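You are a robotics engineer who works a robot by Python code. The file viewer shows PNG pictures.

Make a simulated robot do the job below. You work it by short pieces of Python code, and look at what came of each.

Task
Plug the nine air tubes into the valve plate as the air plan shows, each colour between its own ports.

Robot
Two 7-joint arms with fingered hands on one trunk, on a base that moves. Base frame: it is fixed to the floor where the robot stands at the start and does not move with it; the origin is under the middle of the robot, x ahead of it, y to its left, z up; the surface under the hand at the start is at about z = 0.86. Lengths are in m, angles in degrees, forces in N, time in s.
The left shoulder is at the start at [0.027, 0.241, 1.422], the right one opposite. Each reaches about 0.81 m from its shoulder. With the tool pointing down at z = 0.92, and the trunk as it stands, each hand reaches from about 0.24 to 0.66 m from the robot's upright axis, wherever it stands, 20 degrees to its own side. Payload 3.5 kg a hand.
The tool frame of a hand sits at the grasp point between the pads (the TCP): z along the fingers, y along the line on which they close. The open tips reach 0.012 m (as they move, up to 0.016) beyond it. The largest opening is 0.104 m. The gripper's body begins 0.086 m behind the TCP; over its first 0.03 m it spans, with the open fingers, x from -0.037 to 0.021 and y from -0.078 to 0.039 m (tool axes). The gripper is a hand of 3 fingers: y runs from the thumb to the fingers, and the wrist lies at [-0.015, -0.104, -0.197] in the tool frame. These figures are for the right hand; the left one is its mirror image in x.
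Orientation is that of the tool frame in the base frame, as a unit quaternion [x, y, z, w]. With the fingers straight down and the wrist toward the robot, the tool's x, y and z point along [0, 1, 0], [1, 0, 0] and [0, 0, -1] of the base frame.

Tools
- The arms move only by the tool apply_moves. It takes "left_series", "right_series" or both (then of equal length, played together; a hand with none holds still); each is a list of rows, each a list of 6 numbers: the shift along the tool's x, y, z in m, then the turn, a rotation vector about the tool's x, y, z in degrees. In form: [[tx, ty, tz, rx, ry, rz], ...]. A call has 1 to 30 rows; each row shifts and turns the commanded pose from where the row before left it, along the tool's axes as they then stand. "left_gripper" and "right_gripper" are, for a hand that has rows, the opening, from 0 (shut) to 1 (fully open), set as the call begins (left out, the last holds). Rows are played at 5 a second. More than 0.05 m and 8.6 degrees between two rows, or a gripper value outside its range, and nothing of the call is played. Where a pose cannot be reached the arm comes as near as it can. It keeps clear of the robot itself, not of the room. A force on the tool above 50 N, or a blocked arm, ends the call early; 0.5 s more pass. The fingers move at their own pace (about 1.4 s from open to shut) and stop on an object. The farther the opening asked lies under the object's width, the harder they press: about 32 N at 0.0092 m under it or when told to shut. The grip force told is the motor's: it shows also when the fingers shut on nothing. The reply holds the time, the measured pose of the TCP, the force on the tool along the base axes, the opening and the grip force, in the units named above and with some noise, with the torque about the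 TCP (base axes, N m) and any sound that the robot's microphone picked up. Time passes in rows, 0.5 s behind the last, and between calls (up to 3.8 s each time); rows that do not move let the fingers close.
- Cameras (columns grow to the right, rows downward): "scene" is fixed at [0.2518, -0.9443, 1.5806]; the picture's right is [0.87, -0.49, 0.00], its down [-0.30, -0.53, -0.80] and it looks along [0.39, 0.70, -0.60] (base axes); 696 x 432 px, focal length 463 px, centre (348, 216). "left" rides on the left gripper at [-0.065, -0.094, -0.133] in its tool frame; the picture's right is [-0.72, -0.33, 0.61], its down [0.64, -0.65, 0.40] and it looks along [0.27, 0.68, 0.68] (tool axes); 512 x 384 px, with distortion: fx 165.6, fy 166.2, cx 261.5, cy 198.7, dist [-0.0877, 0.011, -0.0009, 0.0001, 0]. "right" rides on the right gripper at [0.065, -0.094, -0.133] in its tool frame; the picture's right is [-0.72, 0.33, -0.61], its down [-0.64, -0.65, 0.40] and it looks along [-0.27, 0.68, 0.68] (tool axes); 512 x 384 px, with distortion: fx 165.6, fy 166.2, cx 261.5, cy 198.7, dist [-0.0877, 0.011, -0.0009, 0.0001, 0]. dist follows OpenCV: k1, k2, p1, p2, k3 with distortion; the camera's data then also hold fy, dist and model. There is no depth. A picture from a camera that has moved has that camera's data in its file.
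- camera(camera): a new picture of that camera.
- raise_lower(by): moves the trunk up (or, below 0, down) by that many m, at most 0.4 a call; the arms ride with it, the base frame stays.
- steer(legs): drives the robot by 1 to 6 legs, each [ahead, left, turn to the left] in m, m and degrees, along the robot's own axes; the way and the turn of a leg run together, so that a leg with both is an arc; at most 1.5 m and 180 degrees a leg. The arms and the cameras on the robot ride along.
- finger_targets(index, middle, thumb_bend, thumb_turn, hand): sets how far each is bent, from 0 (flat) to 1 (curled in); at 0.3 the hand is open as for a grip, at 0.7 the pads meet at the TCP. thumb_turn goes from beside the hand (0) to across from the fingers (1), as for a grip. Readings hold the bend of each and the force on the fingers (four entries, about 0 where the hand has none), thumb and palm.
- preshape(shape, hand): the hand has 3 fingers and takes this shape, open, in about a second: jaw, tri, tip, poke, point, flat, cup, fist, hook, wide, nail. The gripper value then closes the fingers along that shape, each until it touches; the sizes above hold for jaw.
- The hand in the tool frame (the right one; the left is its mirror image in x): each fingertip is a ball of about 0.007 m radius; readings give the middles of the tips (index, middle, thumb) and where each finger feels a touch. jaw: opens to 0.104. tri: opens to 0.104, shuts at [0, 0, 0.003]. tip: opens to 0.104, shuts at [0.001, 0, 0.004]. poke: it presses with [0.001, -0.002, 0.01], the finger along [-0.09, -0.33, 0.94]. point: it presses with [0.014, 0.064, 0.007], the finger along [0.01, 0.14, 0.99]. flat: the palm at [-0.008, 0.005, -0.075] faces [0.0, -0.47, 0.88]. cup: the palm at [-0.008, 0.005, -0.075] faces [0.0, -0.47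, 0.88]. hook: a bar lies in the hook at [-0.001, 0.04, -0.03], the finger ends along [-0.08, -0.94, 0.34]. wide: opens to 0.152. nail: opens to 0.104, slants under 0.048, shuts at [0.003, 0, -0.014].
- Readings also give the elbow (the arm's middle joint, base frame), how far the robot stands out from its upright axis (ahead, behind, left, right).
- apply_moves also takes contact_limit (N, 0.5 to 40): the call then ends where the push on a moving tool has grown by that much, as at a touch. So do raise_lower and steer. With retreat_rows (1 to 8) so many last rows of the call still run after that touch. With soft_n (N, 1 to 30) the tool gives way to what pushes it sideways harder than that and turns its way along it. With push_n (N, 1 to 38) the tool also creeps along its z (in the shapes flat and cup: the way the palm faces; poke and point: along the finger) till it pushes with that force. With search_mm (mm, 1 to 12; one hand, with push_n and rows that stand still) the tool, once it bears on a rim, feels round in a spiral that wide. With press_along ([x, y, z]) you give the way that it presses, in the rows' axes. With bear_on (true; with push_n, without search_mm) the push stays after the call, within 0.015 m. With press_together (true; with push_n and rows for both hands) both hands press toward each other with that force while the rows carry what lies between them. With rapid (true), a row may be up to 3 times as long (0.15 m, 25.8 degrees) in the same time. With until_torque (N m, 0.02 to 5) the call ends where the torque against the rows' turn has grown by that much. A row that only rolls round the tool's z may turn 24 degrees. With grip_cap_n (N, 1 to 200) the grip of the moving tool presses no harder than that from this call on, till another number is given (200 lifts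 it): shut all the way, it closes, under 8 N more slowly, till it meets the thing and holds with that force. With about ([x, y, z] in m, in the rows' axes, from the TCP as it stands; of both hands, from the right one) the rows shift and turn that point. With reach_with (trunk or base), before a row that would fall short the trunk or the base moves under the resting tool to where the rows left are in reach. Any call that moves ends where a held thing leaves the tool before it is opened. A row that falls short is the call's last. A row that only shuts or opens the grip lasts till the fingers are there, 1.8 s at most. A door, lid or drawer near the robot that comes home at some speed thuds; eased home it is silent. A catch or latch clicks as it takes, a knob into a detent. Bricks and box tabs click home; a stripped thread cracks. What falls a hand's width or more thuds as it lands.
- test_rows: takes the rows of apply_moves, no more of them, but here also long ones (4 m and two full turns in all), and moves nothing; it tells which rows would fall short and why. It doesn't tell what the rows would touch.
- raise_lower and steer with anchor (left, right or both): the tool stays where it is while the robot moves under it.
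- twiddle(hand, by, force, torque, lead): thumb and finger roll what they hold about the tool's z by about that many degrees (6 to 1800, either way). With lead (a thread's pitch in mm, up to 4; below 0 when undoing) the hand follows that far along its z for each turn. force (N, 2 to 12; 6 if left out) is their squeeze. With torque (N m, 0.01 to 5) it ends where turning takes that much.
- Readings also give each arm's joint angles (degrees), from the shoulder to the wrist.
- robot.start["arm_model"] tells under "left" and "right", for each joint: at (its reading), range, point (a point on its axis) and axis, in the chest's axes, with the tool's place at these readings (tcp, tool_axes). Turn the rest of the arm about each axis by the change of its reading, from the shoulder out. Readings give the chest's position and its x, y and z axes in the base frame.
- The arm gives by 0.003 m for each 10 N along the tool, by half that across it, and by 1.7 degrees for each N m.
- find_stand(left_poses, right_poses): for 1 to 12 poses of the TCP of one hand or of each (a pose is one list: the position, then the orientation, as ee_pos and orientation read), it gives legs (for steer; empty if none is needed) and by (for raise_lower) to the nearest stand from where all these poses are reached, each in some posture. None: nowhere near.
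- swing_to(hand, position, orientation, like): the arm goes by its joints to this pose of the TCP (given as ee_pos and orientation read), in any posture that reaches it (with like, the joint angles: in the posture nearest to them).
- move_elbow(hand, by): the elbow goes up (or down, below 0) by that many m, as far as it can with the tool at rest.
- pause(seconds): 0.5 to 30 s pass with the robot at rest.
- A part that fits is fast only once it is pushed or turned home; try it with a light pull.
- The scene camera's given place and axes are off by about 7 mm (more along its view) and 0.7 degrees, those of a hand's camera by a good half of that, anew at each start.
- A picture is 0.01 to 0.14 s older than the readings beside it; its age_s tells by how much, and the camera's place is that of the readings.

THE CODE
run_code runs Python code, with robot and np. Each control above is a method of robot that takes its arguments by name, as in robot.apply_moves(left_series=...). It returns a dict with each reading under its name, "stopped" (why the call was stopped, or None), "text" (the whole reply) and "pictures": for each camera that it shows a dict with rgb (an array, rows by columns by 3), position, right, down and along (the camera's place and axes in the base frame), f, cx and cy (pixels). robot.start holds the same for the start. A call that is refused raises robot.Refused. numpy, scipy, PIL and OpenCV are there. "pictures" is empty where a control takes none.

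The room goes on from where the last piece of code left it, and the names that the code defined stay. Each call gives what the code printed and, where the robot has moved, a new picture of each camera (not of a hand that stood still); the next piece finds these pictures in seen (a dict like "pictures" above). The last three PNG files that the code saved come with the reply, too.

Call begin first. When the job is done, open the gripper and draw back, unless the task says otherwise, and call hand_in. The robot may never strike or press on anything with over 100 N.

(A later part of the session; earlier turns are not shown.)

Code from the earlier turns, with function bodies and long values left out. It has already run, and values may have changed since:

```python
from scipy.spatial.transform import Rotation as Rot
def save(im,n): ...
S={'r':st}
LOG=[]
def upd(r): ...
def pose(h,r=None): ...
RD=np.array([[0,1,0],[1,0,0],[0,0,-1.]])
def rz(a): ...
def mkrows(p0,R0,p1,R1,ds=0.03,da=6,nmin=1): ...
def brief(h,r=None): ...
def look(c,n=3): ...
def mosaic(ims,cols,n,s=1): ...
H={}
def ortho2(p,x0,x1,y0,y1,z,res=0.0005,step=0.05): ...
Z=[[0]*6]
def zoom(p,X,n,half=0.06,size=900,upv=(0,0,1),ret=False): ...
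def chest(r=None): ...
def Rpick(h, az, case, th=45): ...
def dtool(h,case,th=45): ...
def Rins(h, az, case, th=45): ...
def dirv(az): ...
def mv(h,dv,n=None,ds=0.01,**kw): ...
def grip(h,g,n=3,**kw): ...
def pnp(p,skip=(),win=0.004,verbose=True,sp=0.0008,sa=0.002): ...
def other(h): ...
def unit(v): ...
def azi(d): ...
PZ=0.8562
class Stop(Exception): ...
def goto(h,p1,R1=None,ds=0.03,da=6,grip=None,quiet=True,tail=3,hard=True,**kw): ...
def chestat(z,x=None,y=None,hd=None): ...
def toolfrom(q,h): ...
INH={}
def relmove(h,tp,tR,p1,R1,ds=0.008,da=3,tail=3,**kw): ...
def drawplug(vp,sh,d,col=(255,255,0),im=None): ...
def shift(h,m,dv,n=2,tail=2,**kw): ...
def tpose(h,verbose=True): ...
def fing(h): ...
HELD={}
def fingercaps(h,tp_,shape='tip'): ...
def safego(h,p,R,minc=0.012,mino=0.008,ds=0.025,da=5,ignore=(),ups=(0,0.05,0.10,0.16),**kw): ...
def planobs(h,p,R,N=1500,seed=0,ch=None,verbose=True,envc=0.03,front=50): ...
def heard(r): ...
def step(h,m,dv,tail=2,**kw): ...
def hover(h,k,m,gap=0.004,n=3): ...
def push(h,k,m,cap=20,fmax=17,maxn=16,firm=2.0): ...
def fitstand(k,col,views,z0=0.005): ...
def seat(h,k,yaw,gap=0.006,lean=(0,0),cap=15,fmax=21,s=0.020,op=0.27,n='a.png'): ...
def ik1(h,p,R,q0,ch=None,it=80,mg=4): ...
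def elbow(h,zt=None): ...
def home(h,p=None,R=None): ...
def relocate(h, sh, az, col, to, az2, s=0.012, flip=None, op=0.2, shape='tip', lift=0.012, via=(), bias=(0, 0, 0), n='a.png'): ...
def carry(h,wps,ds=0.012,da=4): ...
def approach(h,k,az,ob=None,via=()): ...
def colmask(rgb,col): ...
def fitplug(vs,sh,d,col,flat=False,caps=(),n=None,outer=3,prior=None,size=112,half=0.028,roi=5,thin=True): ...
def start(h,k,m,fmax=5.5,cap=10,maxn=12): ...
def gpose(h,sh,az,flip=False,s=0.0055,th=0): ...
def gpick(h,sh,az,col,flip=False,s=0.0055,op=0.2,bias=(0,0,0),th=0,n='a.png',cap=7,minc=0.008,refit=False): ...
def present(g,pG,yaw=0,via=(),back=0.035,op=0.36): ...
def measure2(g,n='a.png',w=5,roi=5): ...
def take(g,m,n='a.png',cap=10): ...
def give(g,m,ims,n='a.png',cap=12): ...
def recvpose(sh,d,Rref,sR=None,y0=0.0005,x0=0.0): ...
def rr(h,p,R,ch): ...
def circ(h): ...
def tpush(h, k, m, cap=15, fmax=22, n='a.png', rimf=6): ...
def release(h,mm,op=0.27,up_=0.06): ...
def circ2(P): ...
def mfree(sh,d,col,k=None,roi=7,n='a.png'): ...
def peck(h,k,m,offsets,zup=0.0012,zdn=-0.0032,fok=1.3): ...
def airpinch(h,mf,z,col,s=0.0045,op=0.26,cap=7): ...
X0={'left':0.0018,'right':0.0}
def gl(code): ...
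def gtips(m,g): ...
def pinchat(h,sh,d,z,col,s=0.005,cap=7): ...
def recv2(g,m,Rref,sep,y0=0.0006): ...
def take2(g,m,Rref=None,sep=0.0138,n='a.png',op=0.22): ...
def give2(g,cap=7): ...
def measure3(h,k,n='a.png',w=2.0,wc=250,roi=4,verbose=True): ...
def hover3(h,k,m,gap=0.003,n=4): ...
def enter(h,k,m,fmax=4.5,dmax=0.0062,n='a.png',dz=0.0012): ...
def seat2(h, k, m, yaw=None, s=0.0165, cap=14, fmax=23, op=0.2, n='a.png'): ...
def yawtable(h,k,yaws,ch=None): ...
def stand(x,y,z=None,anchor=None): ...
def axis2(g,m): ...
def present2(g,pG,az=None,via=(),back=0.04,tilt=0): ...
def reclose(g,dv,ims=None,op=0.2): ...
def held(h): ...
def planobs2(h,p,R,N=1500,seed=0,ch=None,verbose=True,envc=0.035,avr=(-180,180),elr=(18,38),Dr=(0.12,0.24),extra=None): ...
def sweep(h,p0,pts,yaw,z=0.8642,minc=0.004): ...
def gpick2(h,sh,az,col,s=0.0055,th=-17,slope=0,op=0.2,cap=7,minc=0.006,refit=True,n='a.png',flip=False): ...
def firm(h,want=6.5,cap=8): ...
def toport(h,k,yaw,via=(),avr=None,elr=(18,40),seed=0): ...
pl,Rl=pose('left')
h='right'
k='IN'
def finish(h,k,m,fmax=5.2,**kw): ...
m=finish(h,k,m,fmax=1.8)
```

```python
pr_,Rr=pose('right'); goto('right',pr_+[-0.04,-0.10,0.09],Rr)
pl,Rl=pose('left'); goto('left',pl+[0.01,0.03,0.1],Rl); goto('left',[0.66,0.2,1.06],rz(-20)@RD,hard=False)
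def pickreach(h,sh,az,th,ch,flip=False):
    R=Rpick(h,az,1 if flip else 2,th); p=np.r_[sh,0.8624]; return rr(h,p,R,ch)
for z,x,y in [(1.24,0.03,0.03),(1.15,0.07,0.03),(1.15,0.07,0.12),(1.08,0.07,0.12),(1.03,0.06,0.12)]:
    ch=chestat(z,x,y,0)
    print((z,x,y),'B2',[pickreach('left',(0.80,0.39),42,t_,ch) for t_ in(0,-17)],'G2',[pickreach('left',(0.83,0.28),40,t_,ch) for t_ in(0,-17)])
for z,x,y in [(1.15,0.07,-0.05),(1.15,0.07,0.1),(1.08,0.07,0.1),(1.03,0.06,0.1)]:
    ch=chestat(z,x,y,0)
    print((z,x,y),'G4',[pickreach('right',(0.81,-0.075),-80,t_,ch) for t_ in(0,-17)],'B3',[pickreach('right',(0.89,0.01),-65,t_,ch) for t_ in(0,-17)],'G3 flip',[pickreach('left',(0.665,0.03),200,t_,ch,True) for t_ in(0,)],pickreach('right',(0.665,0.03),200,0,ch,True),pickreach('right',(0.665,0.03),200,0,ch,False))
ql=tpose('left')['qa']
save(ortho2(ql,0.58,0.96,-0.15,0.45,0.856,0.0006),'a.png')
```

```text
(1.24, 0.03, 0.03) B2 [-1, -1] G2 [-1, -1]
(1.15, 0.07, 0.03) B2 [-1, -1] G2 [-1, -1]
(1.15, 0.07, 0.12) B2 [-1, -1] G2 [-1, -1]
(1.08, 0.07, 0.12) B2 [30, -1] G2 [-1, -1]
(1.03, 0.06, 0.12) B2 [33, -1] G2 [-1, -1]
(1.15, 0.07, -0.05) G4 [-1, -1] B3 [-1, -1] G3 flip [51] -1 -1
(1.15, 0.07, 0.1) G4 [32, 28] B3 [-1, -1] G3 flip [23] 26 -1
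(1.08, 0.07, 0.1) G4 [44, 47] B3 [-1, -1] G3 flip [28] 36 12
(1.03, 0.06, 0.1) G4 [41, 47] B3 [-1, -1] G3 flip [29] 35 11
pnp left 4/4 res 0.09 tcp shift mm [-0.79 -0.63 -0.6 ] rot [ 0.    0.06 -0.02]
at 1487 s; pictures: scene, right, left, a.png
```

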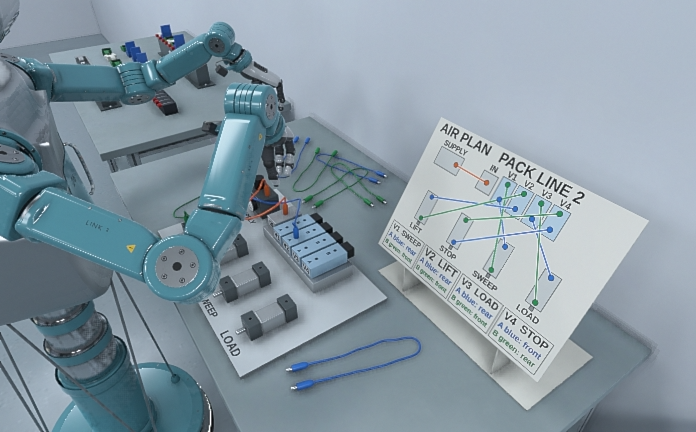

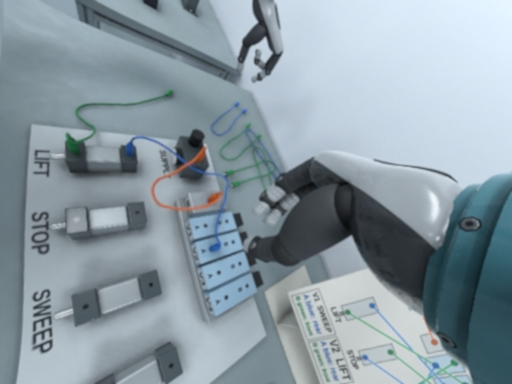

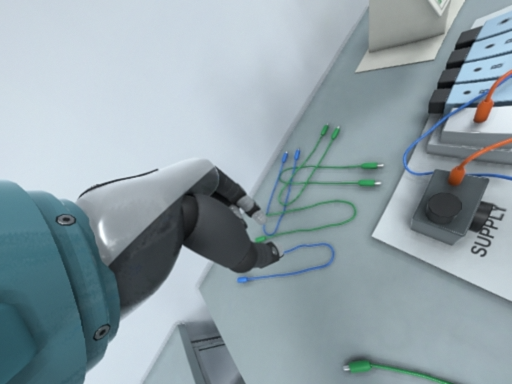

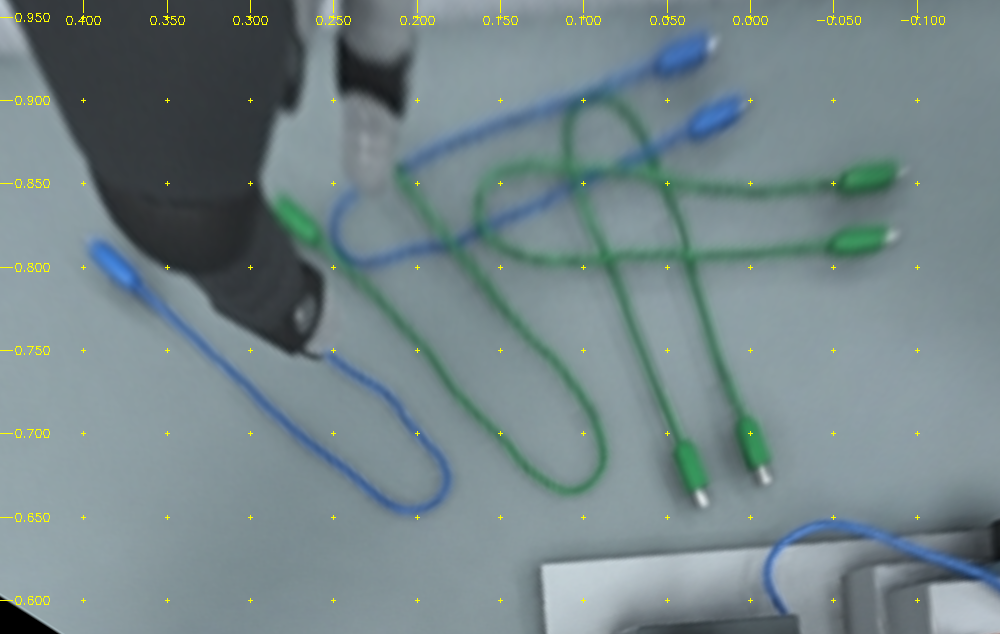

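```python
def drag(h,p0,pts,yaw,lift=0.0004,minc=0.004):
    R=rz(yaw)@RD
    if S['r'][h+'_shape']!='tip': upd(robot.preshape(shape='tip',hand=h))
    grip(h,0.0,4,grip_cap_n=4); off=R@[X0[h],-0.001,0]
    p=np.r_[p0,0.8624]-off; safego(h,p+[0,0,0.035],R,minc=minc)
    m=tpose(h,False); relmove(h,m['tp'],m['tR'],p+[0,0,0.004],R,ds=0.006)
    for i in range(8):
        r=step(h,m,[0,0,-0.001],tail=3)
        if r[h+'_mean force'][2]>1.2: break
    z=np.mean([tpose(h,False)['tp'][2] for i in range(2)]); print('table touch z',round(z,4),r[h+'_mean force'])
    for p1 in pts:
        m=tpose(h,False); r=relmove(h,m['tp'],m['tR'],np.r_[p1,z+lift]-off*[1,1,0],R,ds=0.008,contact_limit=7,tail=0); print(r[h+'_ee_pos'],r[h+'_force'])
        if r['stopped']: break
    mv(h,[0,0,0.05])
stand(0.05,0.08,1.18)
drag('left',(0.680,0.213),[(0.645,0.195),(0.60,0.185),(0.55,0.18),(0.51,0.18)],-10)
goto('left',[0.68,0.33,1.0],rz(-10)@RD,hard=False)
ql=tpose('left')['qa']
save(ortho2(ql,0.45,0.9,0.05,0.45,0.856,0.0006),'a.png')
```

```text
steer None [0.0446, 0.0797, -0.1]
trunk None
[0.1008, 0.0796, 1.1806] [0.6773, 0.2519, 0.9992] [0.5454, -0.1323, 1.0363]
table touch z 0.8636 [-0.56, 0.3, 3.65]
[0.6467, 0.1935, 0.8616] [0.9, 1.0, 3.1]
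[0.5994, 0.1831, 0.8643] [-0.5, -0.1, 0.2]
[0.552, 0.1776, 0.8644] [1.1, 0.1, 2.9]
[0.5099, 0.1772, 0.8639] [1.4, 0.0, 2.9]
pnp: few 0
at 1513 s; pictures: scene, right, left, a.png
```

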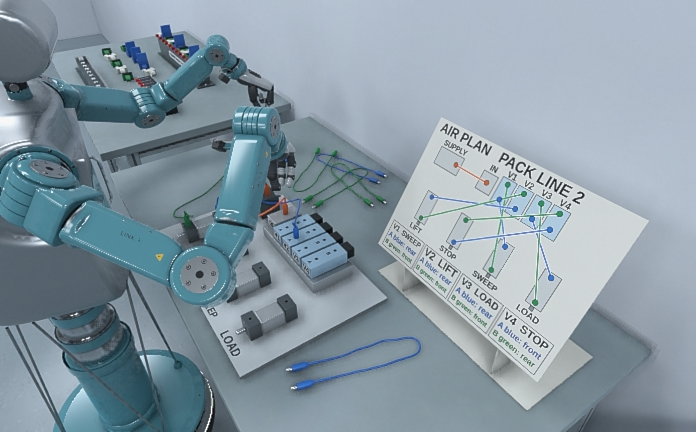

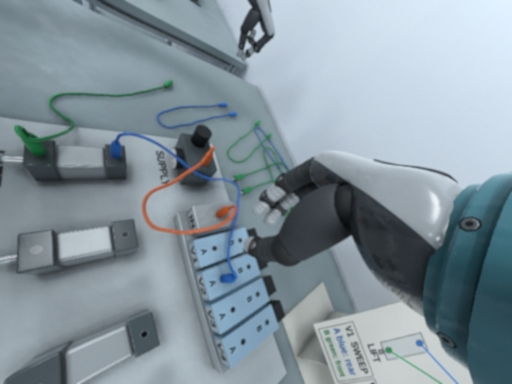

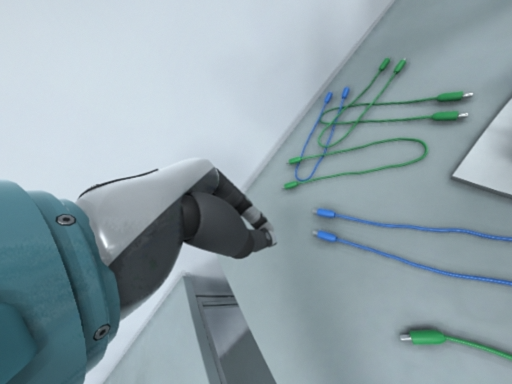

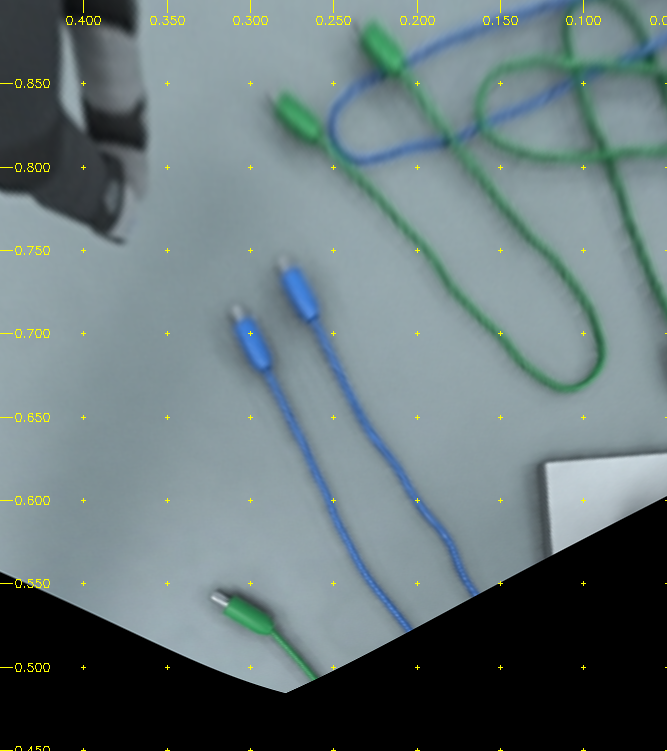

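```python
print([pickreach('left',(0.706,0.304),25,t_,chest()) for t_ in(0,-10,-17)],[pickreach('left',(0.706,0.304),25,-17,chestat(z,0.07,0.1,0)) for z in(1.18,1.12,1.08)])
if pickreach('left',(0.73,0.304),25,-17,chest())<12: 
    home('right',[0.52,-0.2,1.12]); stand(0.07,0.1,1.12)
gpick2('left',[0.706,0.304,PZ],25,'b',th=-17); firm('left')
```

```text
[30, -1, -1] [-1, 26, 33]
elbow right None [0.2766, -0.3928, 1.0521] [52.0, 49.3, 0.9, 118.0, 76.1, -100.7, 47.0]
steer None [0.0743, 0.0974, 0.2]
trunk None
[0.1471, 0.0998, 1.1202] [0.7044, 0.3487, 0.9407] [0.545, -0.1805, 1.0612]
no path [(0, np.float64(0.042), 0.361, np.float64(0.011), 'table'), (0, np.float64(0.042), 0.361, np.float64(0.011), 'table'), (0.05, np.float64(0.042), 0.361, np.float64(0.013), 'table'), (0.1, np.float64(0.042), 0.361, np.float64(0.021), 'table'), (0.16, np.float64(0.042), 0.361, np.float64(0.03), 'table')]
Traceback (most recent call last):
  File "code171", line 4, in <module>
    gpick2('left',[0.706,0.304,PZ],25,'b',th=-17); firm('left')
    ~~~~~~^^^^^^^^^^^^^^^^^^^^^^^^^^^^^^^^^^^^^^^
  File "code162", line 11, in gpick2
    safego(h,p+off+[0,0,0.04],R,minc=minc)
    ~~~~~~^^^^^^^^^^^^^^^^^^^^^^^^^^^^^^^^
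  File "code71", line 33, in safego
    print('no path',best); raise Stop('no path')
                           ^^^^^^^^^^^^^^^^^^^^^
Stop: no path
at 1521 s; pictures: scene, right, left
```

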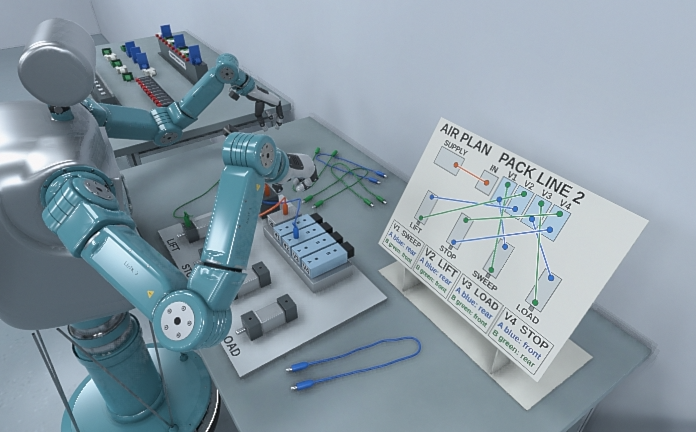

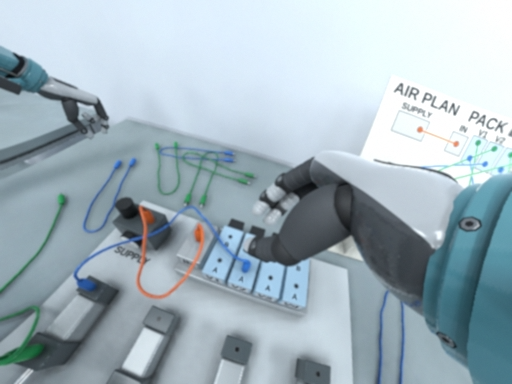

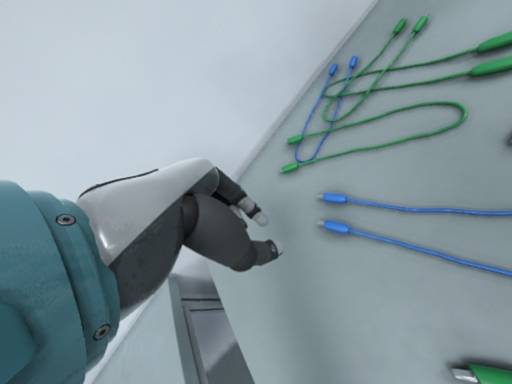

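```python
m=tpose('left',False); sh,d,rms,ims=fitplug([m['qa']],np.array([0.706,0.304,PZ]),dirv(25),'b',flat=True,roi=7,n='b.png'); print(sh,azi(d),rms)
r=upd(robot.raise_lower(by=-0.035,anchor='both')); print(r['stopped'],r['chest position'],r['right_elbow'],r['left_elbow'])
gpick2('left',sh,azi(d),'b',th=-15,refit=False); firm('left')
```

```text
[0.7034 0.3047 0.8562] 26.777359241209215 0.10971445605086919
the arm was blocked (the scanner: something stands in the trunk's way); the commanded pose is now the measured one [0.1504, 0.1004, 1.1112] [0.2848, -0.412, 1.0276] [0.403, 0.462, 0.9599]
touch True [ 0.8 -0.2  0.2] [0.3, 0.1, 0.0, 0.1, 4.0, 0.0] [0.0, 0.0, 4.4]
tips=[[-0.0012, 0.0091, 0.0039], [0.0097, -0.0044, -0.0544], [0.0002, -0.0121, 0.0031]] ff=[3.5, 0.0, 0.0, 0.0, 3.9, 0.0] g=3.4 w=0.0061 F=[-0.8, -0.4, 0.1]
contact offset mm (index,thumb) [2.3 2. ] plug offset ~4.3 gap 21.2 Tn [5.7 5.1] Cn [3.5 3. ] Ty [ 6.1 -7.4] [3.6, 0.0, 0.1, 0.0, 4.0, 0.0]
firm 11.8 tips=[[-0.001, 0.0098, 0.0036], [0.0086, -0.0037, -0.0572], [0.0004, -0.0118, 0.0035]] ff=[5.2, 0.1, 0.0, 0.0, 5.6, 0.0] g=5.0 w=0.0036 F=[0.4, -0.4, 0.0]
at 1537 s; pictures: scene, left, b.png, a.png
```

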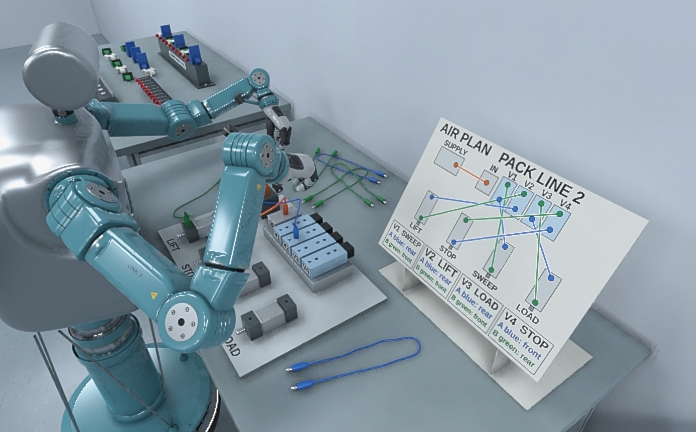

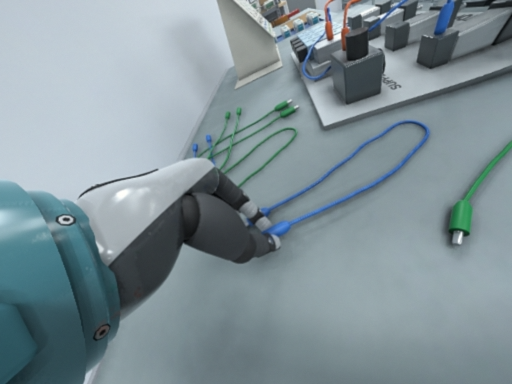

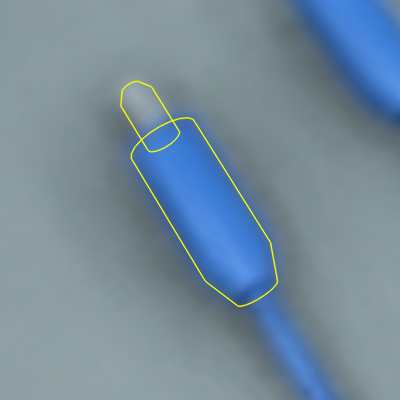

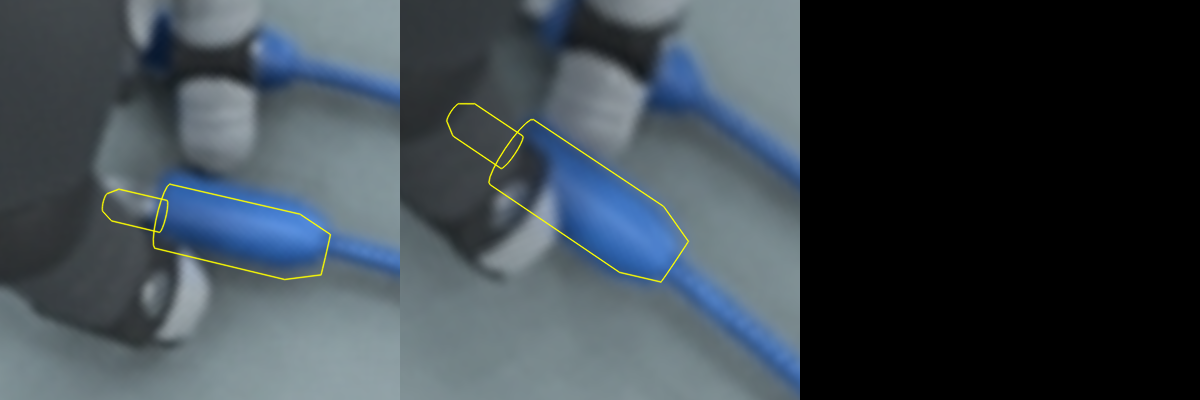

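```python
pl,Rl=pose('left')
carry('left',[([0.60,0.27,0.90],Rpick('left',60,2,0))])
stand(0.03,0.05,1.24,anchor='both'); print(fing('left'))
m=present2('left',[0.50,-0.01,1.035],via=[([0.53,0.16,0.98],Rins('left',-103,2,45))])
```

```text
goto left p=[0.6097 0.2753 0.9045] F=[0.7, 0.4, -0.6] w=0.0054 g=6.9 q=[53.5, 31.3, -24.2, 115.4, 49.4, -95.6, 11.3] stop=stopped in row 11 (left hand): the arm was blocked (forearm on something outside); the commanded pose is now the measured one err 11.9mm 2.2deg
Traceback (most recent call last):
  File "code173", line 2, in <module>
    carry('left',[([0.60,0.27,0.90],Rpick('left',60,2,0))])
    ~~~~~^^^^^^^^^^^^^^^^^^^^^^^^^^^^^^^^^^^^^^^^^^^^^^^^^^
  File "code88", line 6, in carry
    goto(h,p,R,ds=ds,da=da,tail=1)
    ~~~~^^^^^^^^^^^^^^^^^^^^^^^^^^
  File "code28", line 22, in goto
    if hard and (r['stopped'] or e>0.012 or ea>5): raise Stop(r['stopped'] or 'short')
                                                   ^^^^^^^^^^^^^^^^^^^^^^^^^^^^^^^^^^^
Stop: stopped in row 11 (left hand): the arm was blocked (forearm on something outside); the commanded pose is now the measured one
at 1541 s; hardest press of base, trunk or arm so far: 52 N; pictures: scene, left
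```

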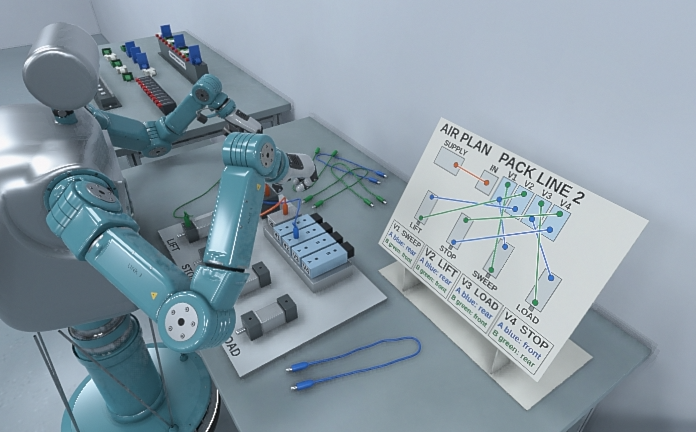

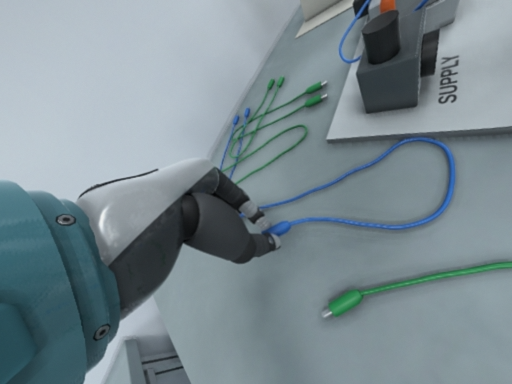

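```python
print(S['r']['left_elbow'],S['r']['right_elbow'])
r=upd(robot.raise_lower(by=0.13)); print(r['stopped'],r['chest position'],r['left_elbow'],r['right_elbow'],r['left_ee_pos'],fing('left'))
E=[(l['time'],l['chest position'][2],l['left_elbow'],l['right_elbow']) for l in LOG if 'left_elbow' in l]
print(sorted(E,key=lambda e:e[2][2])[:3]); print(sorted([e for e in E if e[1]>1.16],key=lambda e:min(e[2][2],e[3][2]))[:3])
```

```text
[0.3629, 0.4882, 0.9234] [0.2848, -0.412, 1.0276]
None [0.1108, 0.1006, 1.2404] [0.3378, 0.4898, 1.0776] [0.2624, -0.4021, 1.1679] [0.6085, 0.2747, 1.0336] tips=[[-0.001, 0.0098, 0.0036], [0.0086, -0.003, -0.0582], [-0.0006, -0.0122, 0.0042]] ff=[5.5, 0.0, 0.0, 0.1, 5.8, 0.0] g=5.1 w=0.0037 F=[0.9, 0.2, -0.2]
[(1540.5, 1.111, [0.3629, 0.4882, 0.9234], [0.2848, -0.412, 1.0276]), (1508.9, 1.1802, [0.2738, 0.4204, 0.9358], [0.3171, -0.367, 1.0678]), (1506.7, 1.1801, [0.29, 0.4082, 0.9439], [0.3166, -0.3688, 1.0686])]
[(1508.9, 1.1802, [0.2738, 0.4204, 0.9358], [0.3171, -0.367, 1.0678]), (1506.7, 1.1801, [0.29, 0.4082, 0.9439], [0.3166, -0.3688, 1.0686]), (1510.4, 1.1802, [0.2981, 0.4113, 0.9447], [0.3171, -0.367, 1.0678])]
at 1543 s; hardest press of base, trunk or arm so far: 52 N; pictures: scene, right, left
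```

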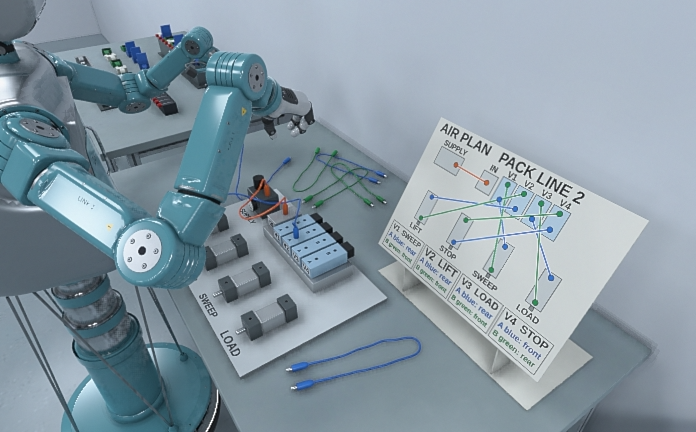

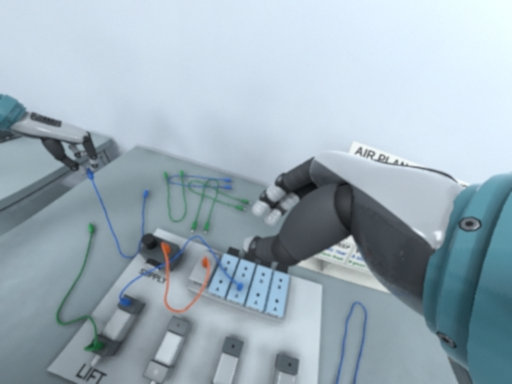

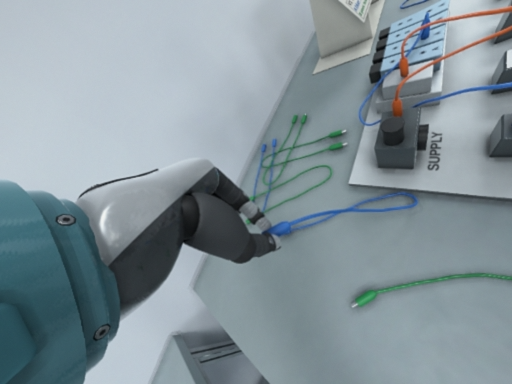

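```python
EMIN=1.005
def guard(h):
    z=S['r'][h+'_elbow'][2]
    if z<EMIN:
        r=upd(robot.move_elbow(hand=h,by=float(EMIN+0.05-z))); print('elbow up',h,round(z,3),'->',r[h+'_elbow'][2],r['stopped'])
        if r[h+'_elbow'][2]<0.96: raise Stop('elbow low')
def playrows(h,rows,first={},**kw):
    i=0
    while i<len(rows):
        guard(h); z=S['r'][h+'_elbow'][2]
        sz=max(np.linalg.norm(rows[i][:3])+np.radians(np.linalg.norm(rows[i][3:]))*0.2,0.003)
        n=int(np.clip((z-0.955)/(0.6*sz),2,30))
        if all(not any(x) for x in rows[i+n:]) : n=min(30,len(rows)-i)
        r=upd(robot.apply_moves(**{h+'_series':rows[i:i+n]},**(first if i==0 else {}),**kw)); i+=n
        if r['stopped']: break
    return r
def goto(h,p1,R1=None,ds=0.03,da=6,grip=None,quiet=True,tail=3,hard=True,**kw):
    p0,R0=pose(h); p1=np.array(p1,float)
    if R1 is None: R1=R0
    r=playrows(h,mkrows(p0,R0,p1,R1,ds,da)+Z*tail,{h+'_gripper':grip} if grip is not None else {},**kw)
    p,R=pose(h)
    e=np.linalg.norm(p-p1); ea=np.degrees(Rot.from_matrix(R.T@R1).magnitude())
    if not quiet or r['stopped'] or e>0.006 or ea>2: print('goto',brief(h),'err %.1fmm %.1fdeg'%(e*1e3,ea))
    if hard and (r['stopped'] or e>0.012 or ea>5): raise Stop(r['stopped'] or 'short')
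    if r['stopped'] and 'blocked' in r['stopped']: raise Stop(r['stopped'])
    return r
def relmove(h,tp,tR,p1,R1,ds=0.008,da=3,tail=3,**kw):
    r=playrows(h,mkrows(tp,tR,p1,R1,ds,da)+Z*tail,**kw)
    if r['stopped']:
        print('STOP',r['stopped'])
        if 'blocked' in r['stopped']: raise Stop(r['stopped'])
    return r
def elbow(h,zt=None):
    z=S['r'][h+'_elbow'][2]; zt=max(zt or S['r']['chest position'][2]-0.13,1.09)
    if z>zt+0.03:
        r=upd(robot.move_elbow(hand=h,by=float(max(zt-z,-0.3)))); print('elbow',h,r['stopped'],r[h+'_elbow'],r[h+'_joint angles'])
stand(0.03,0.05); print(fing('left'))
m=present2('left',[0.50,-0.01,1.035],via=[([0.53,0.14,1.03],Rins('left',-103,2,45))])
```

```text
steer None [0.0319, 0.0511, -0.0]
[0.0641, 0.0526, 1.242] [0.5652, 0.2261, 1.0358] [0.5016, -0.2286, 1.1911]
tips=[[-0.001, 0.0098, 0.0036], [0.0086, -0.003, -0.0582], [-0.0006, -0.0122, 0.0042]] ff=[5.5, 0.0, 0.0, 0.1, 5.8, 0.1] g=5.7 w=0.0037 F=[0.0, -0.9, 0.7]
elbow up left 0.99 -> 1.055 None
elbow up left 0.984 -> 1.0542 None
carried [5.3, 0.1, 0.1, 0.0, 5.5, 0.0] [0.1, 0.3, -0.2]
pnp 0 7 rms 0.22 giver frame [ 2.1 -1.2  7.3] [ 0.899  0.088 -0.43 ] | grip point in receiver frame [ 0.4 -9.8 37.8] [-0.089  0.181  0.98 ]
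tips=[[-0.0008, 0.0091, 0.003], [0.0086, -0.003, -0.0582], [-0.0006, -0.0122, 0.0042]] ff=[5.2, 0.0, 0.1, 0.1, 5.4, 0.1] g=5.9 w=0.0039 F=[0.2, -0.4, -0.9]
at 1565 s; hardest press of base, trunk or arm so far: 52 N; pictures: scene, right, left, a.png
```

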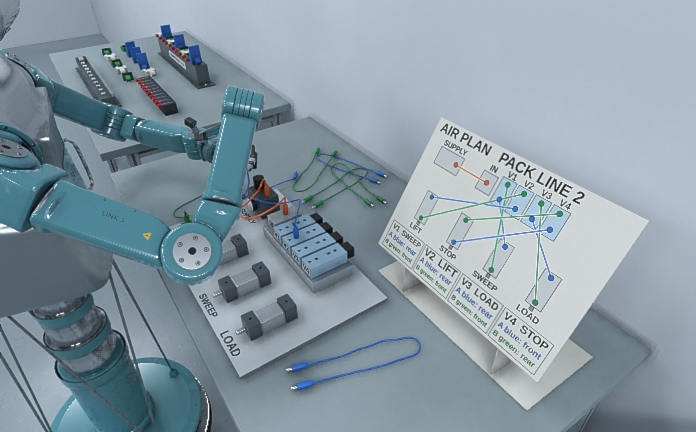

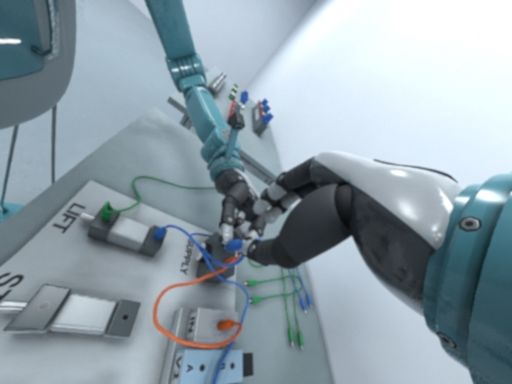

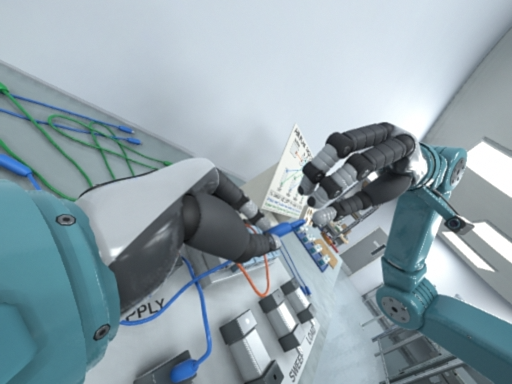

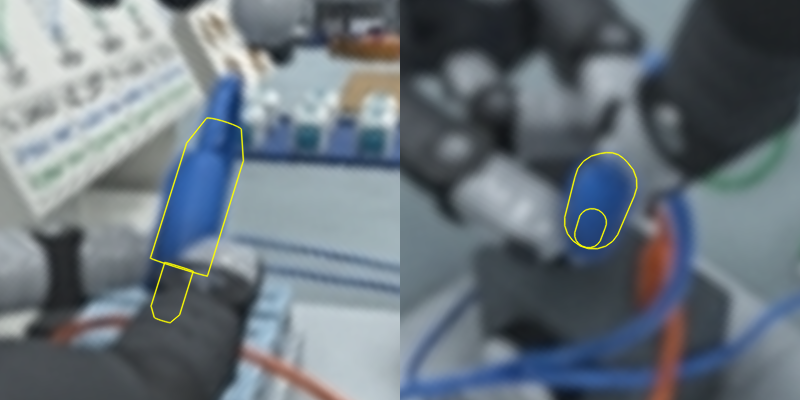

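```python
SP={'left':0.0055,'right':0.0055}
def measure2(g,n='a.png',w=2,roi=5):
    h=other(g); col=HELD[g]['col']
    qa,_=pnp(look(g,4),verbose=False); qb,_=pnp(look(h,4),verbose=False)
    tp,tR=toolfrom(qa,g); rp,rR=toolfrom(qb,h)
    caps=[(tp+tR@(A+[X0[g],0,0]),tp+tR@(B+[X0[g],0,0]),r) for A,B,r in fingercaps(g,S['r'][g+'_fingertips'])]+[(rp+rR@(A+[X0[h],0,0]),rp+rR@(B+[X0[h],0,0]),r) for A,B,r in fingercaps(h,S['r'][h+'_fingertips'],'tri')]
    d0_=INH[g][1]; dw=tR@d0_; dn=tR@dtool(g,HELD[g]['case'],HELD[g]['th'])
    pin=tp+tR@(np.mean(np.array(S['r'][g+'_fingertips'])[[0,2]],0)+[X0[g],0,0]); y=tR[:,1]
    nr=unit(tR[:,2]-(tR[:,2]@dw)*dw); sw=pin+SP[g]*dw+0.002*nr
    def pr(s,d):
        a=s-SP[g]*d-pin
        return np.r_[np.repeat((d-dn)*w*0.3,25),np.repeat((d@y)*10,25),np.repeat((a@y-0.0005)*400,25),np.repeat(a@d*700,25),np.repeat((a@nr-0.002)*250,25)]
    sh,d,rms,_=fitplug([qa,qb],sw,dw,col,caps=caps,prior=pr,roi=roi)
    INH[g]=(tR.T@(sh-tp),tR.T@d)
    c=sh-0.0195*d
    print('pnp',qa['npnp'],qb['npnp'],'rms %.2f'%rms,'giver frame',np.round(INH[g][0]*1e3,1),np.round(INH[g][1],3),'off %.1f'%((sh-SP[g]*d-pin)@nr*1e3),'| in receiver',np.round(rR.T@(c-rp)*1e3,1),np.round(rR.T@d,3))
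    ims=[drawplug(zoom(q,sh-0.014*d,None,0.04,400),sh,d) for q in(qa,qb)]
    if n: mosaic(ims,2,n)
    return dict(sh=sh,d=d,tp=rp,tR=rR,gp=tp,gR=tR,qa=qa,qb=qb,rms=rms,ims=ims)
Rref=m['Rref']; INH['left']=(INH['left'][0],dtool('left',2,-22))
m=measure2('left',n='b.png')
m,ims=take2('left',m,Rref); print(S['r']['right_mean force'],S['r'].get('right_touch'))
```

```text
pnp 0 7 rms 0.23 giver frame [ 6.5 -1.4  5.3] [ 0.92   0.037 -0.39 ] off 3.5 | in receiver [-0.5 -8.  43.3] [-0.038  0.137  0.99 ]
pnp 0 6 rms 0.21 giver frame [ 6.8 -1.2  4.7] [ 0.904  0.032 -0.427] off 3.4 | in receiver [ 4.3  0.7 33.5] [-0.036  0.042  0.998]
at [ 0.4 -0.2  0.2] ff [0.0, 0.0, 0.0, 0.0, 0.1, 0.0] [5.4, 0.0, 0.0, 0.0, 5.5, 0.1]
recv tips=[[0.0089, 0.0096, 0.004], [-0.0074, 0.0073, 0.0053], [0.0, -0.0109, 0.0036]] ff=[2.5, 5.3, 0.1, 0.0, 4.8, 0.0] g=3.7 w=0.0006 F=[0.3, 0.0, 1.5] [ 1.9  0.5 11.5]
giver tips=[[-0.0016, 0.0106, 0.0046], [0.0085, -0.0029, -0.0592], [0.0002, -0.0101, 0.0034]] ff=[13.5, 0.0, 0.0, 0.1, 11.0, 0.1] g=11.6 w=0.0012 F=[-0.8, -0.4, -1.9]
[0.49, -0.06, 1.43] [[0.0048, 0.0064, 0.0043], [-0.0074, 0.005, 0.0081], [0.0006, -0.0057, 0.005]]
at 1573 s; hardest press of base, trunk or arm so far: 52 N; pictures: scene, right, b.png, a.png
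```

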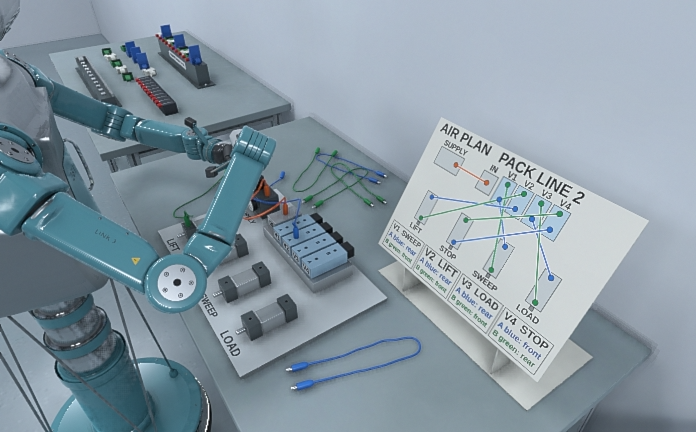

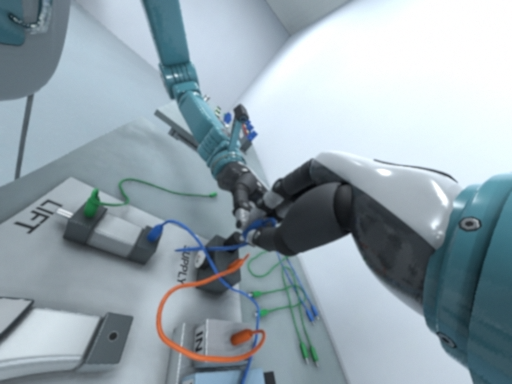

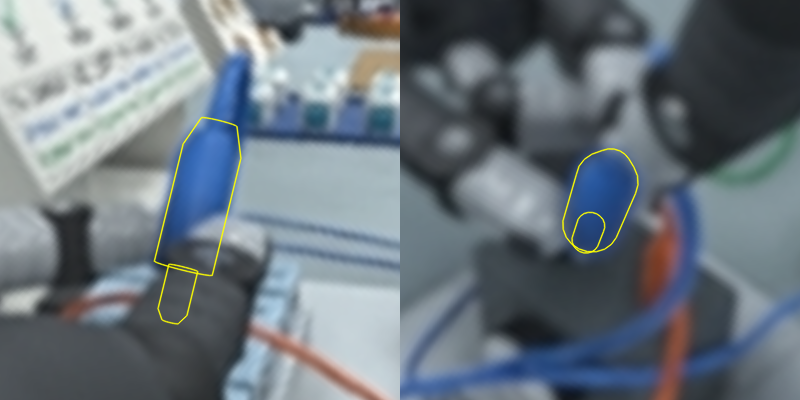

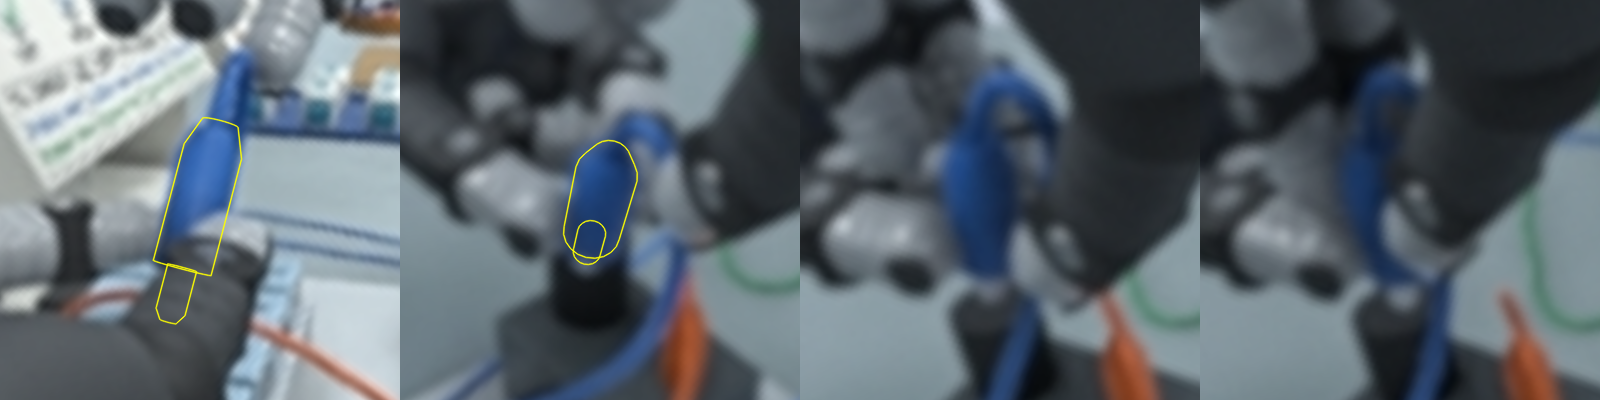

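```python
give2('left')
pl,Rl=pose('left'); goto('left',pl+[0,0.03,0.05],Rl,tail=0)
h='right';k='STf'
print(yawtable(h,k,range(0,111,15)))
def bestyaw(h,k,yaws,pref):
    t=[x for x in yawtable(h,k,yaws) if x[1]>=18 and x[2]>=4]
    if not t: raise Stop('no yaw')
    return max(t,key=lambda x:min(x[1],35)+2*min(x[2],8)-0.15*abs(x[0]-pref))[0]
yaw=bestyaw(h,k,range(0,111,15),55); print(yaw)
m=toport(h,k,yaw); print(fing(h))
```

```text
recv tips=[[0.0101, 0.0106, 0.0035], [-0.0088, 0.0045, 0.0036], [-0.0005, -0.0101, 0.0033]] ff=[4.4, 3.0, 0.0, 0.1, 5.9, 0.0] g=6.5 w=0.0014 F=[-0.4, 0.3, 0.0] [ 2.7  1.4 11.9]
[(0, -1, 8.3, 'cyl'), (15, -1, 8.3, 'cyl'), (30, -1, 8.3, 'cyl'), (45, -1, 8.3, 'cyl'), (60, 6, 8.3, 'cyl'), (75, 12, 8.3, 'cyl'), (90, 18, 8.3, 'cyl'), (105, 23, 8.3, 'cyl')]
105
no observer 125
Traceback (most recent call last):
  File "code177", line 10, in <module>
    m=toport(h,k,yaw); print(fing(h))
  File "code166", line 5, in toport
    if ob is None: raise Stop('no observer')
                   ^^^^^^^^^^^^^^^^^^^^^^^^^
Stop: no observer
at 1578 s; hardest press of base, trunk or arm so far: 52 N; pictures: scene, left
```

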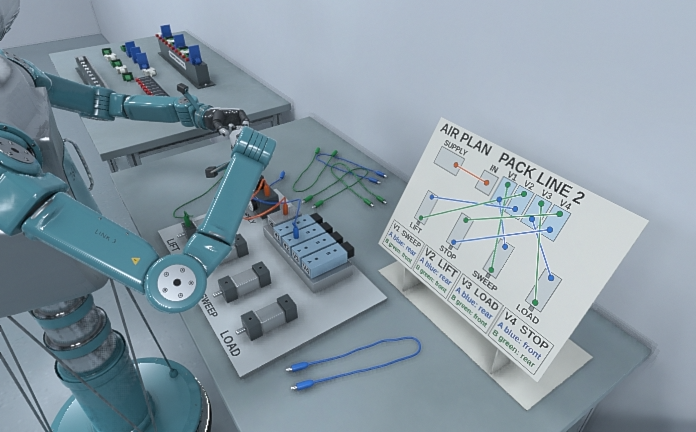

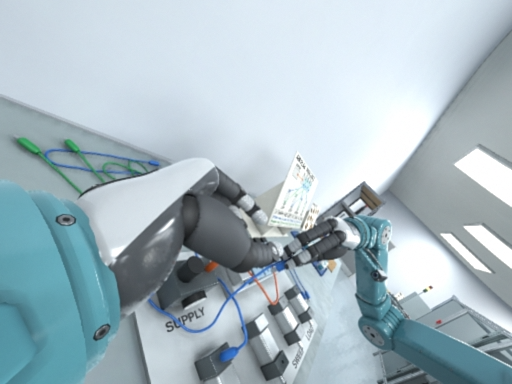

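```python
for z,x,y in [(1.24,-0.06,0.0),(1.24,-0.12,0.0),(1.30,-0.06,0.0),(1.30,-0.12,0.0)]:
    ch=chestat(z,x,y,0); print((z,x,y),[rr('right',H[k]+[0,0,0.03],rz(a_)@RD,ch) for a_ in(15,30,45,60,75)],rr('right',*pose('right'),ch),rr('left',*pose('left'),ch))
stand(-0.10,0.0,1.27,anchor='both'); print(fing(h))
yaw=bestyaw(h,k,range(0,111,15),45); print(yaw)
m=toport(h,k,yaw); print(fing(h))
```

```text
(1.24, -0.06, 0.0) [15, 17, 20, 25, 31] 45 43
(1.24, -0.12, 0.0) [27, 30, 34, 39, 45] 44 31
(1.3, -0.06, 0.0) [24, 26, 29, 34, 40] 50 33
(1.3, -0.12, 0.0) [36, 39, 43, 49, 50] 37 -1
trunk None
steer None [-0.1027, 0.0034, 0.1]
[-0.0735, 0.0025, 1.2681] [0.5173, 0.0866, 1.0839] [0.4981, -0.0244, 1.0475]
tips=[[0.0101, 0.0106, 0.0035], [-0.0088, 0.0045, 0.0036], [-0.0005, -0.0101, 0.0033]] ff=[4.4, 3.7, 0.0, 0.1, 5.7, 0.0] g=6.9 w=0.0013 F=[-0.3, 0.2, 0.1]
45
obs score 0.436 av -84 (own 10) el 30 D 0.209 nf 9 margin 46 [0.4761 0.0014 0.9607] [ 0.64  0.03 -0.77] 43
carried [4.6, 3.8, 0.2, 0.1, 5.1, 0.0] [-0.5, -0.4, -0.3]
pnp 17 9 d [-0.077 -0.171 -0.982] rms 0.139 inhand [ 2.9 -1.5 22.7] [-0.069 -0.17   0.983] circ [ 2.7  1.4 11.9] tip-hole [ 0.1 -6.  17. ]
pnp 16 7 d [ 0.009 -0.009 -1.   ] rms 0.153 inhand [ 3.  -1.3 23.1] [-0.07  -0.16   0.985] circ [ 2.7  1.4 11.9] tip-hole [ 1.  -0.8  2.6]
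pnp 16 7 d [ 0.009 -0.011 -1.   ] rms 0.153 inhand [ 2.9 -1.3 23. ] [-0.071 -0.16   0.985] circ [ 2.7  1.4 11.9] tip-hole [ 0.1 -0.2  2.5]
tips=[[0.0101, 0.0106, 0.0035], [-0.0088, 0.0045, 0.0036], [-0.0005, -0.0101, 0.0033]] ff=[4.7, 3.8, 0.1, 0.1, 5.2, 0.0] g=7.2 w=0.0013 F=[-0.7, 0.5, 0.1]
at 1598 s; hardest press of base, trunk or arm so far: 52 N; pictures: scene, right, left, a.png
```

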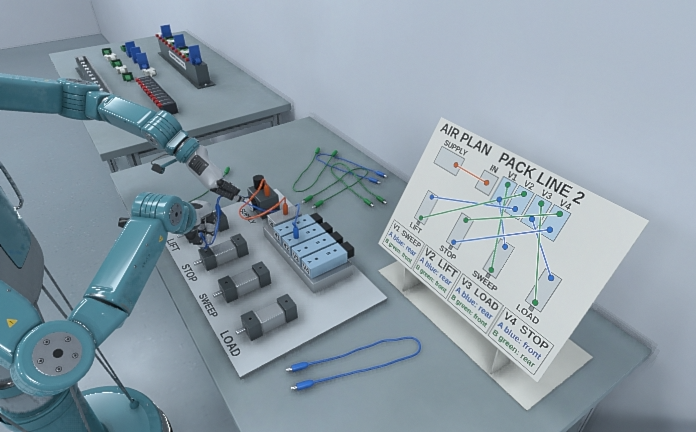

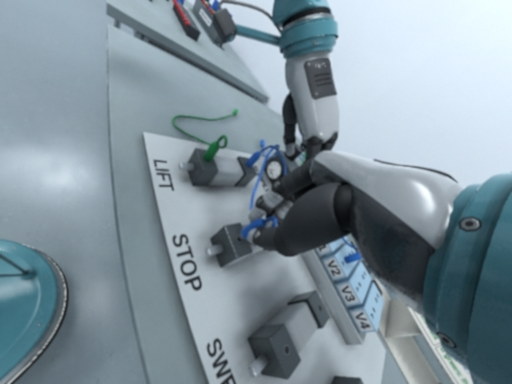

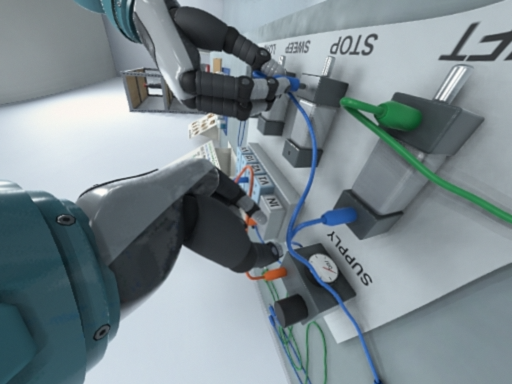

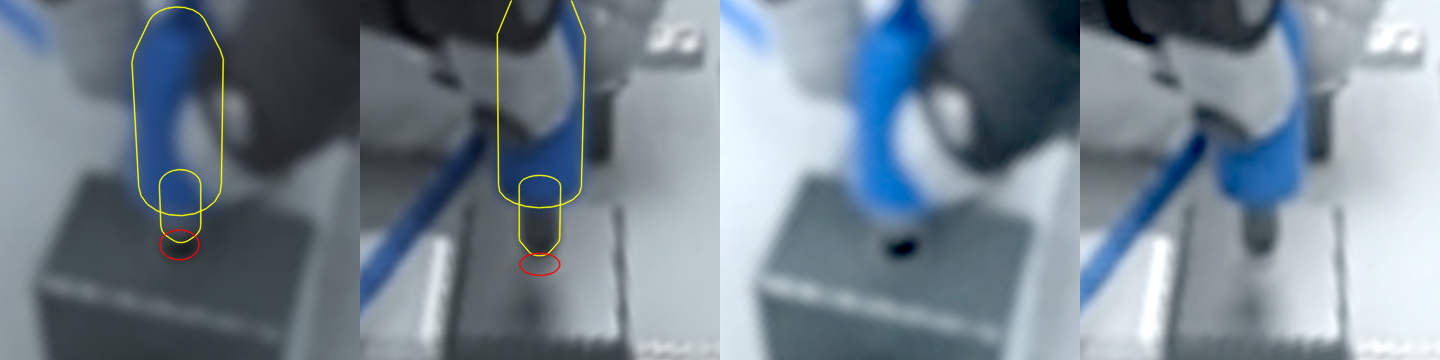

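```python
m=finish(h,k,m)
```

```text
[-0.8, 0.2, 0.5] F[0.2, 0.5, 0.4] | [0.1, -0.1, -0.6] F[-0.0, 0.2, 0.2] | [0.1, -0.2, -2.2] F[0.4, -0.5, 1.1] | [0.0, -0.3, -2.5] F[0.4, -0.2, 1.7] | [0.4, 0.3, -3.2] F[0.3, -0.5, 2.9] | [0.5, 0.3, -3.7] F[-0.0, -0.5, 3.1] | [0.5, 0.3, -3.9] F[0.3, -0.7, 3.5] | [0.6, 0.3, -5.4] F[0.0, -0.9, 3.7] | [0.5, 0.1, -5.9] F[0.3, -0.5, 5.0] []
tips=[[0.0101, 0.0106, 0.0035], [-0.0088, 0.0045, 0.0036], [-0.0005, -0.0101, 0.0033]] ff=[5.0, 4.0, 0.0, 0.1, 6.2, 0.0] g=6.8 w=0.0013 F=[0.0, -1.5, 5.3] [ 2.7  1.4 11.9]
pnp 14 8 d [-0.007 -0.042 -0.999] rms 0.164 inhand [ 2.7 -1.7 22.5] [-0.08  -0.195  0.977] circ [ 2.7  1.4 11.9] tip-hole [ 0.1 -0.8 -5.4]
at [-0.4  0.3  0.2] [0.0, 0.0, 0.1, 0.0, 0.0, 0.0]
tips=[[0.009, 0.0072, 0.004], [-0.0091, 0.0092, 0.0035], [0.0005, -0.0114, 0.0033]] ff=[3.4, 2.1, 0.1, 0.0, 5.1, 0.0] g=5.6 w=0.0053 F=[-0.3, 0.7, -1.1] [-0.9  0.5 12. ]
[-0.7, 0.5, 26.1] F[-0.9, -0.3, 0.8] c[-0.9, 2.6, 11.2] | [-0.7, 0.6, 25.7] F[-0.8, -0.2, 3.8] c[-0.9, 2.6, 11.2] | [-0.1, 0.5, 25.3] F[-2.6, 0.3, 5.1] c[-1.7, 2.1, 10.8] | [0.1, 0.9, 25.0] F[-1.9, -0.6, 8.0] c[-1.2, 1.8, 10.5] | [-0.0, 1.0, 24.5] F[-2.5, -0.8, 12.3] c[-1.2, 1.8, 10.5] | [0.2, 0.2, 24.1] F[-2.0, -0.1, 15.2] c[-1.2, 1.8, 10.5] | [-0.1, 0.4, 23.8] F[-2.0, -0.5, 15.5] c[-1.2, 1.8, 10.5] | [-0.4, 0.4, 22.9] F[-2.4, -0.6, 18.9] c[-1.3, 1.3, 10.7] | [-0.2, 0.9, 22.2] F[-2.8, -1.6, 21.9] c[-1.4, 1.3, 10.7] | [-1.2, 0.6, 17.6] F[-4.7, -0.7, 17.0] c[-1.3, 1.5, 10.6]
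SNAP tips=[[0.0085, 0.0054, 0.004], [-0.0091, 0.0087, 0.0031], [-0.0004, -0.0091, 0.002]] ff=[10.0, 9.9, 0.0, 0.0, 16.6, 0.0] g=13.9 w=0.0054 F=[-4.7, -0.7, 17.0]
shift None [0.3593, -0.0982, 0.9857] tips=[[0.0077, 0.02, 0.0039], [-0.0089, 0.0195, 0.0042], [0.0005, -0.0201, 0.0028]] ff=[0.0, 0.0, 0.1, 0.1, 0.1, 0.0] g=0.1 w=0.0246 F=[0.1, 0.4, 0.6] []
at 1623 s; hardest press of base, trunk or arm so far: 52 N; pictures: scene, right, b.png, a.png
```

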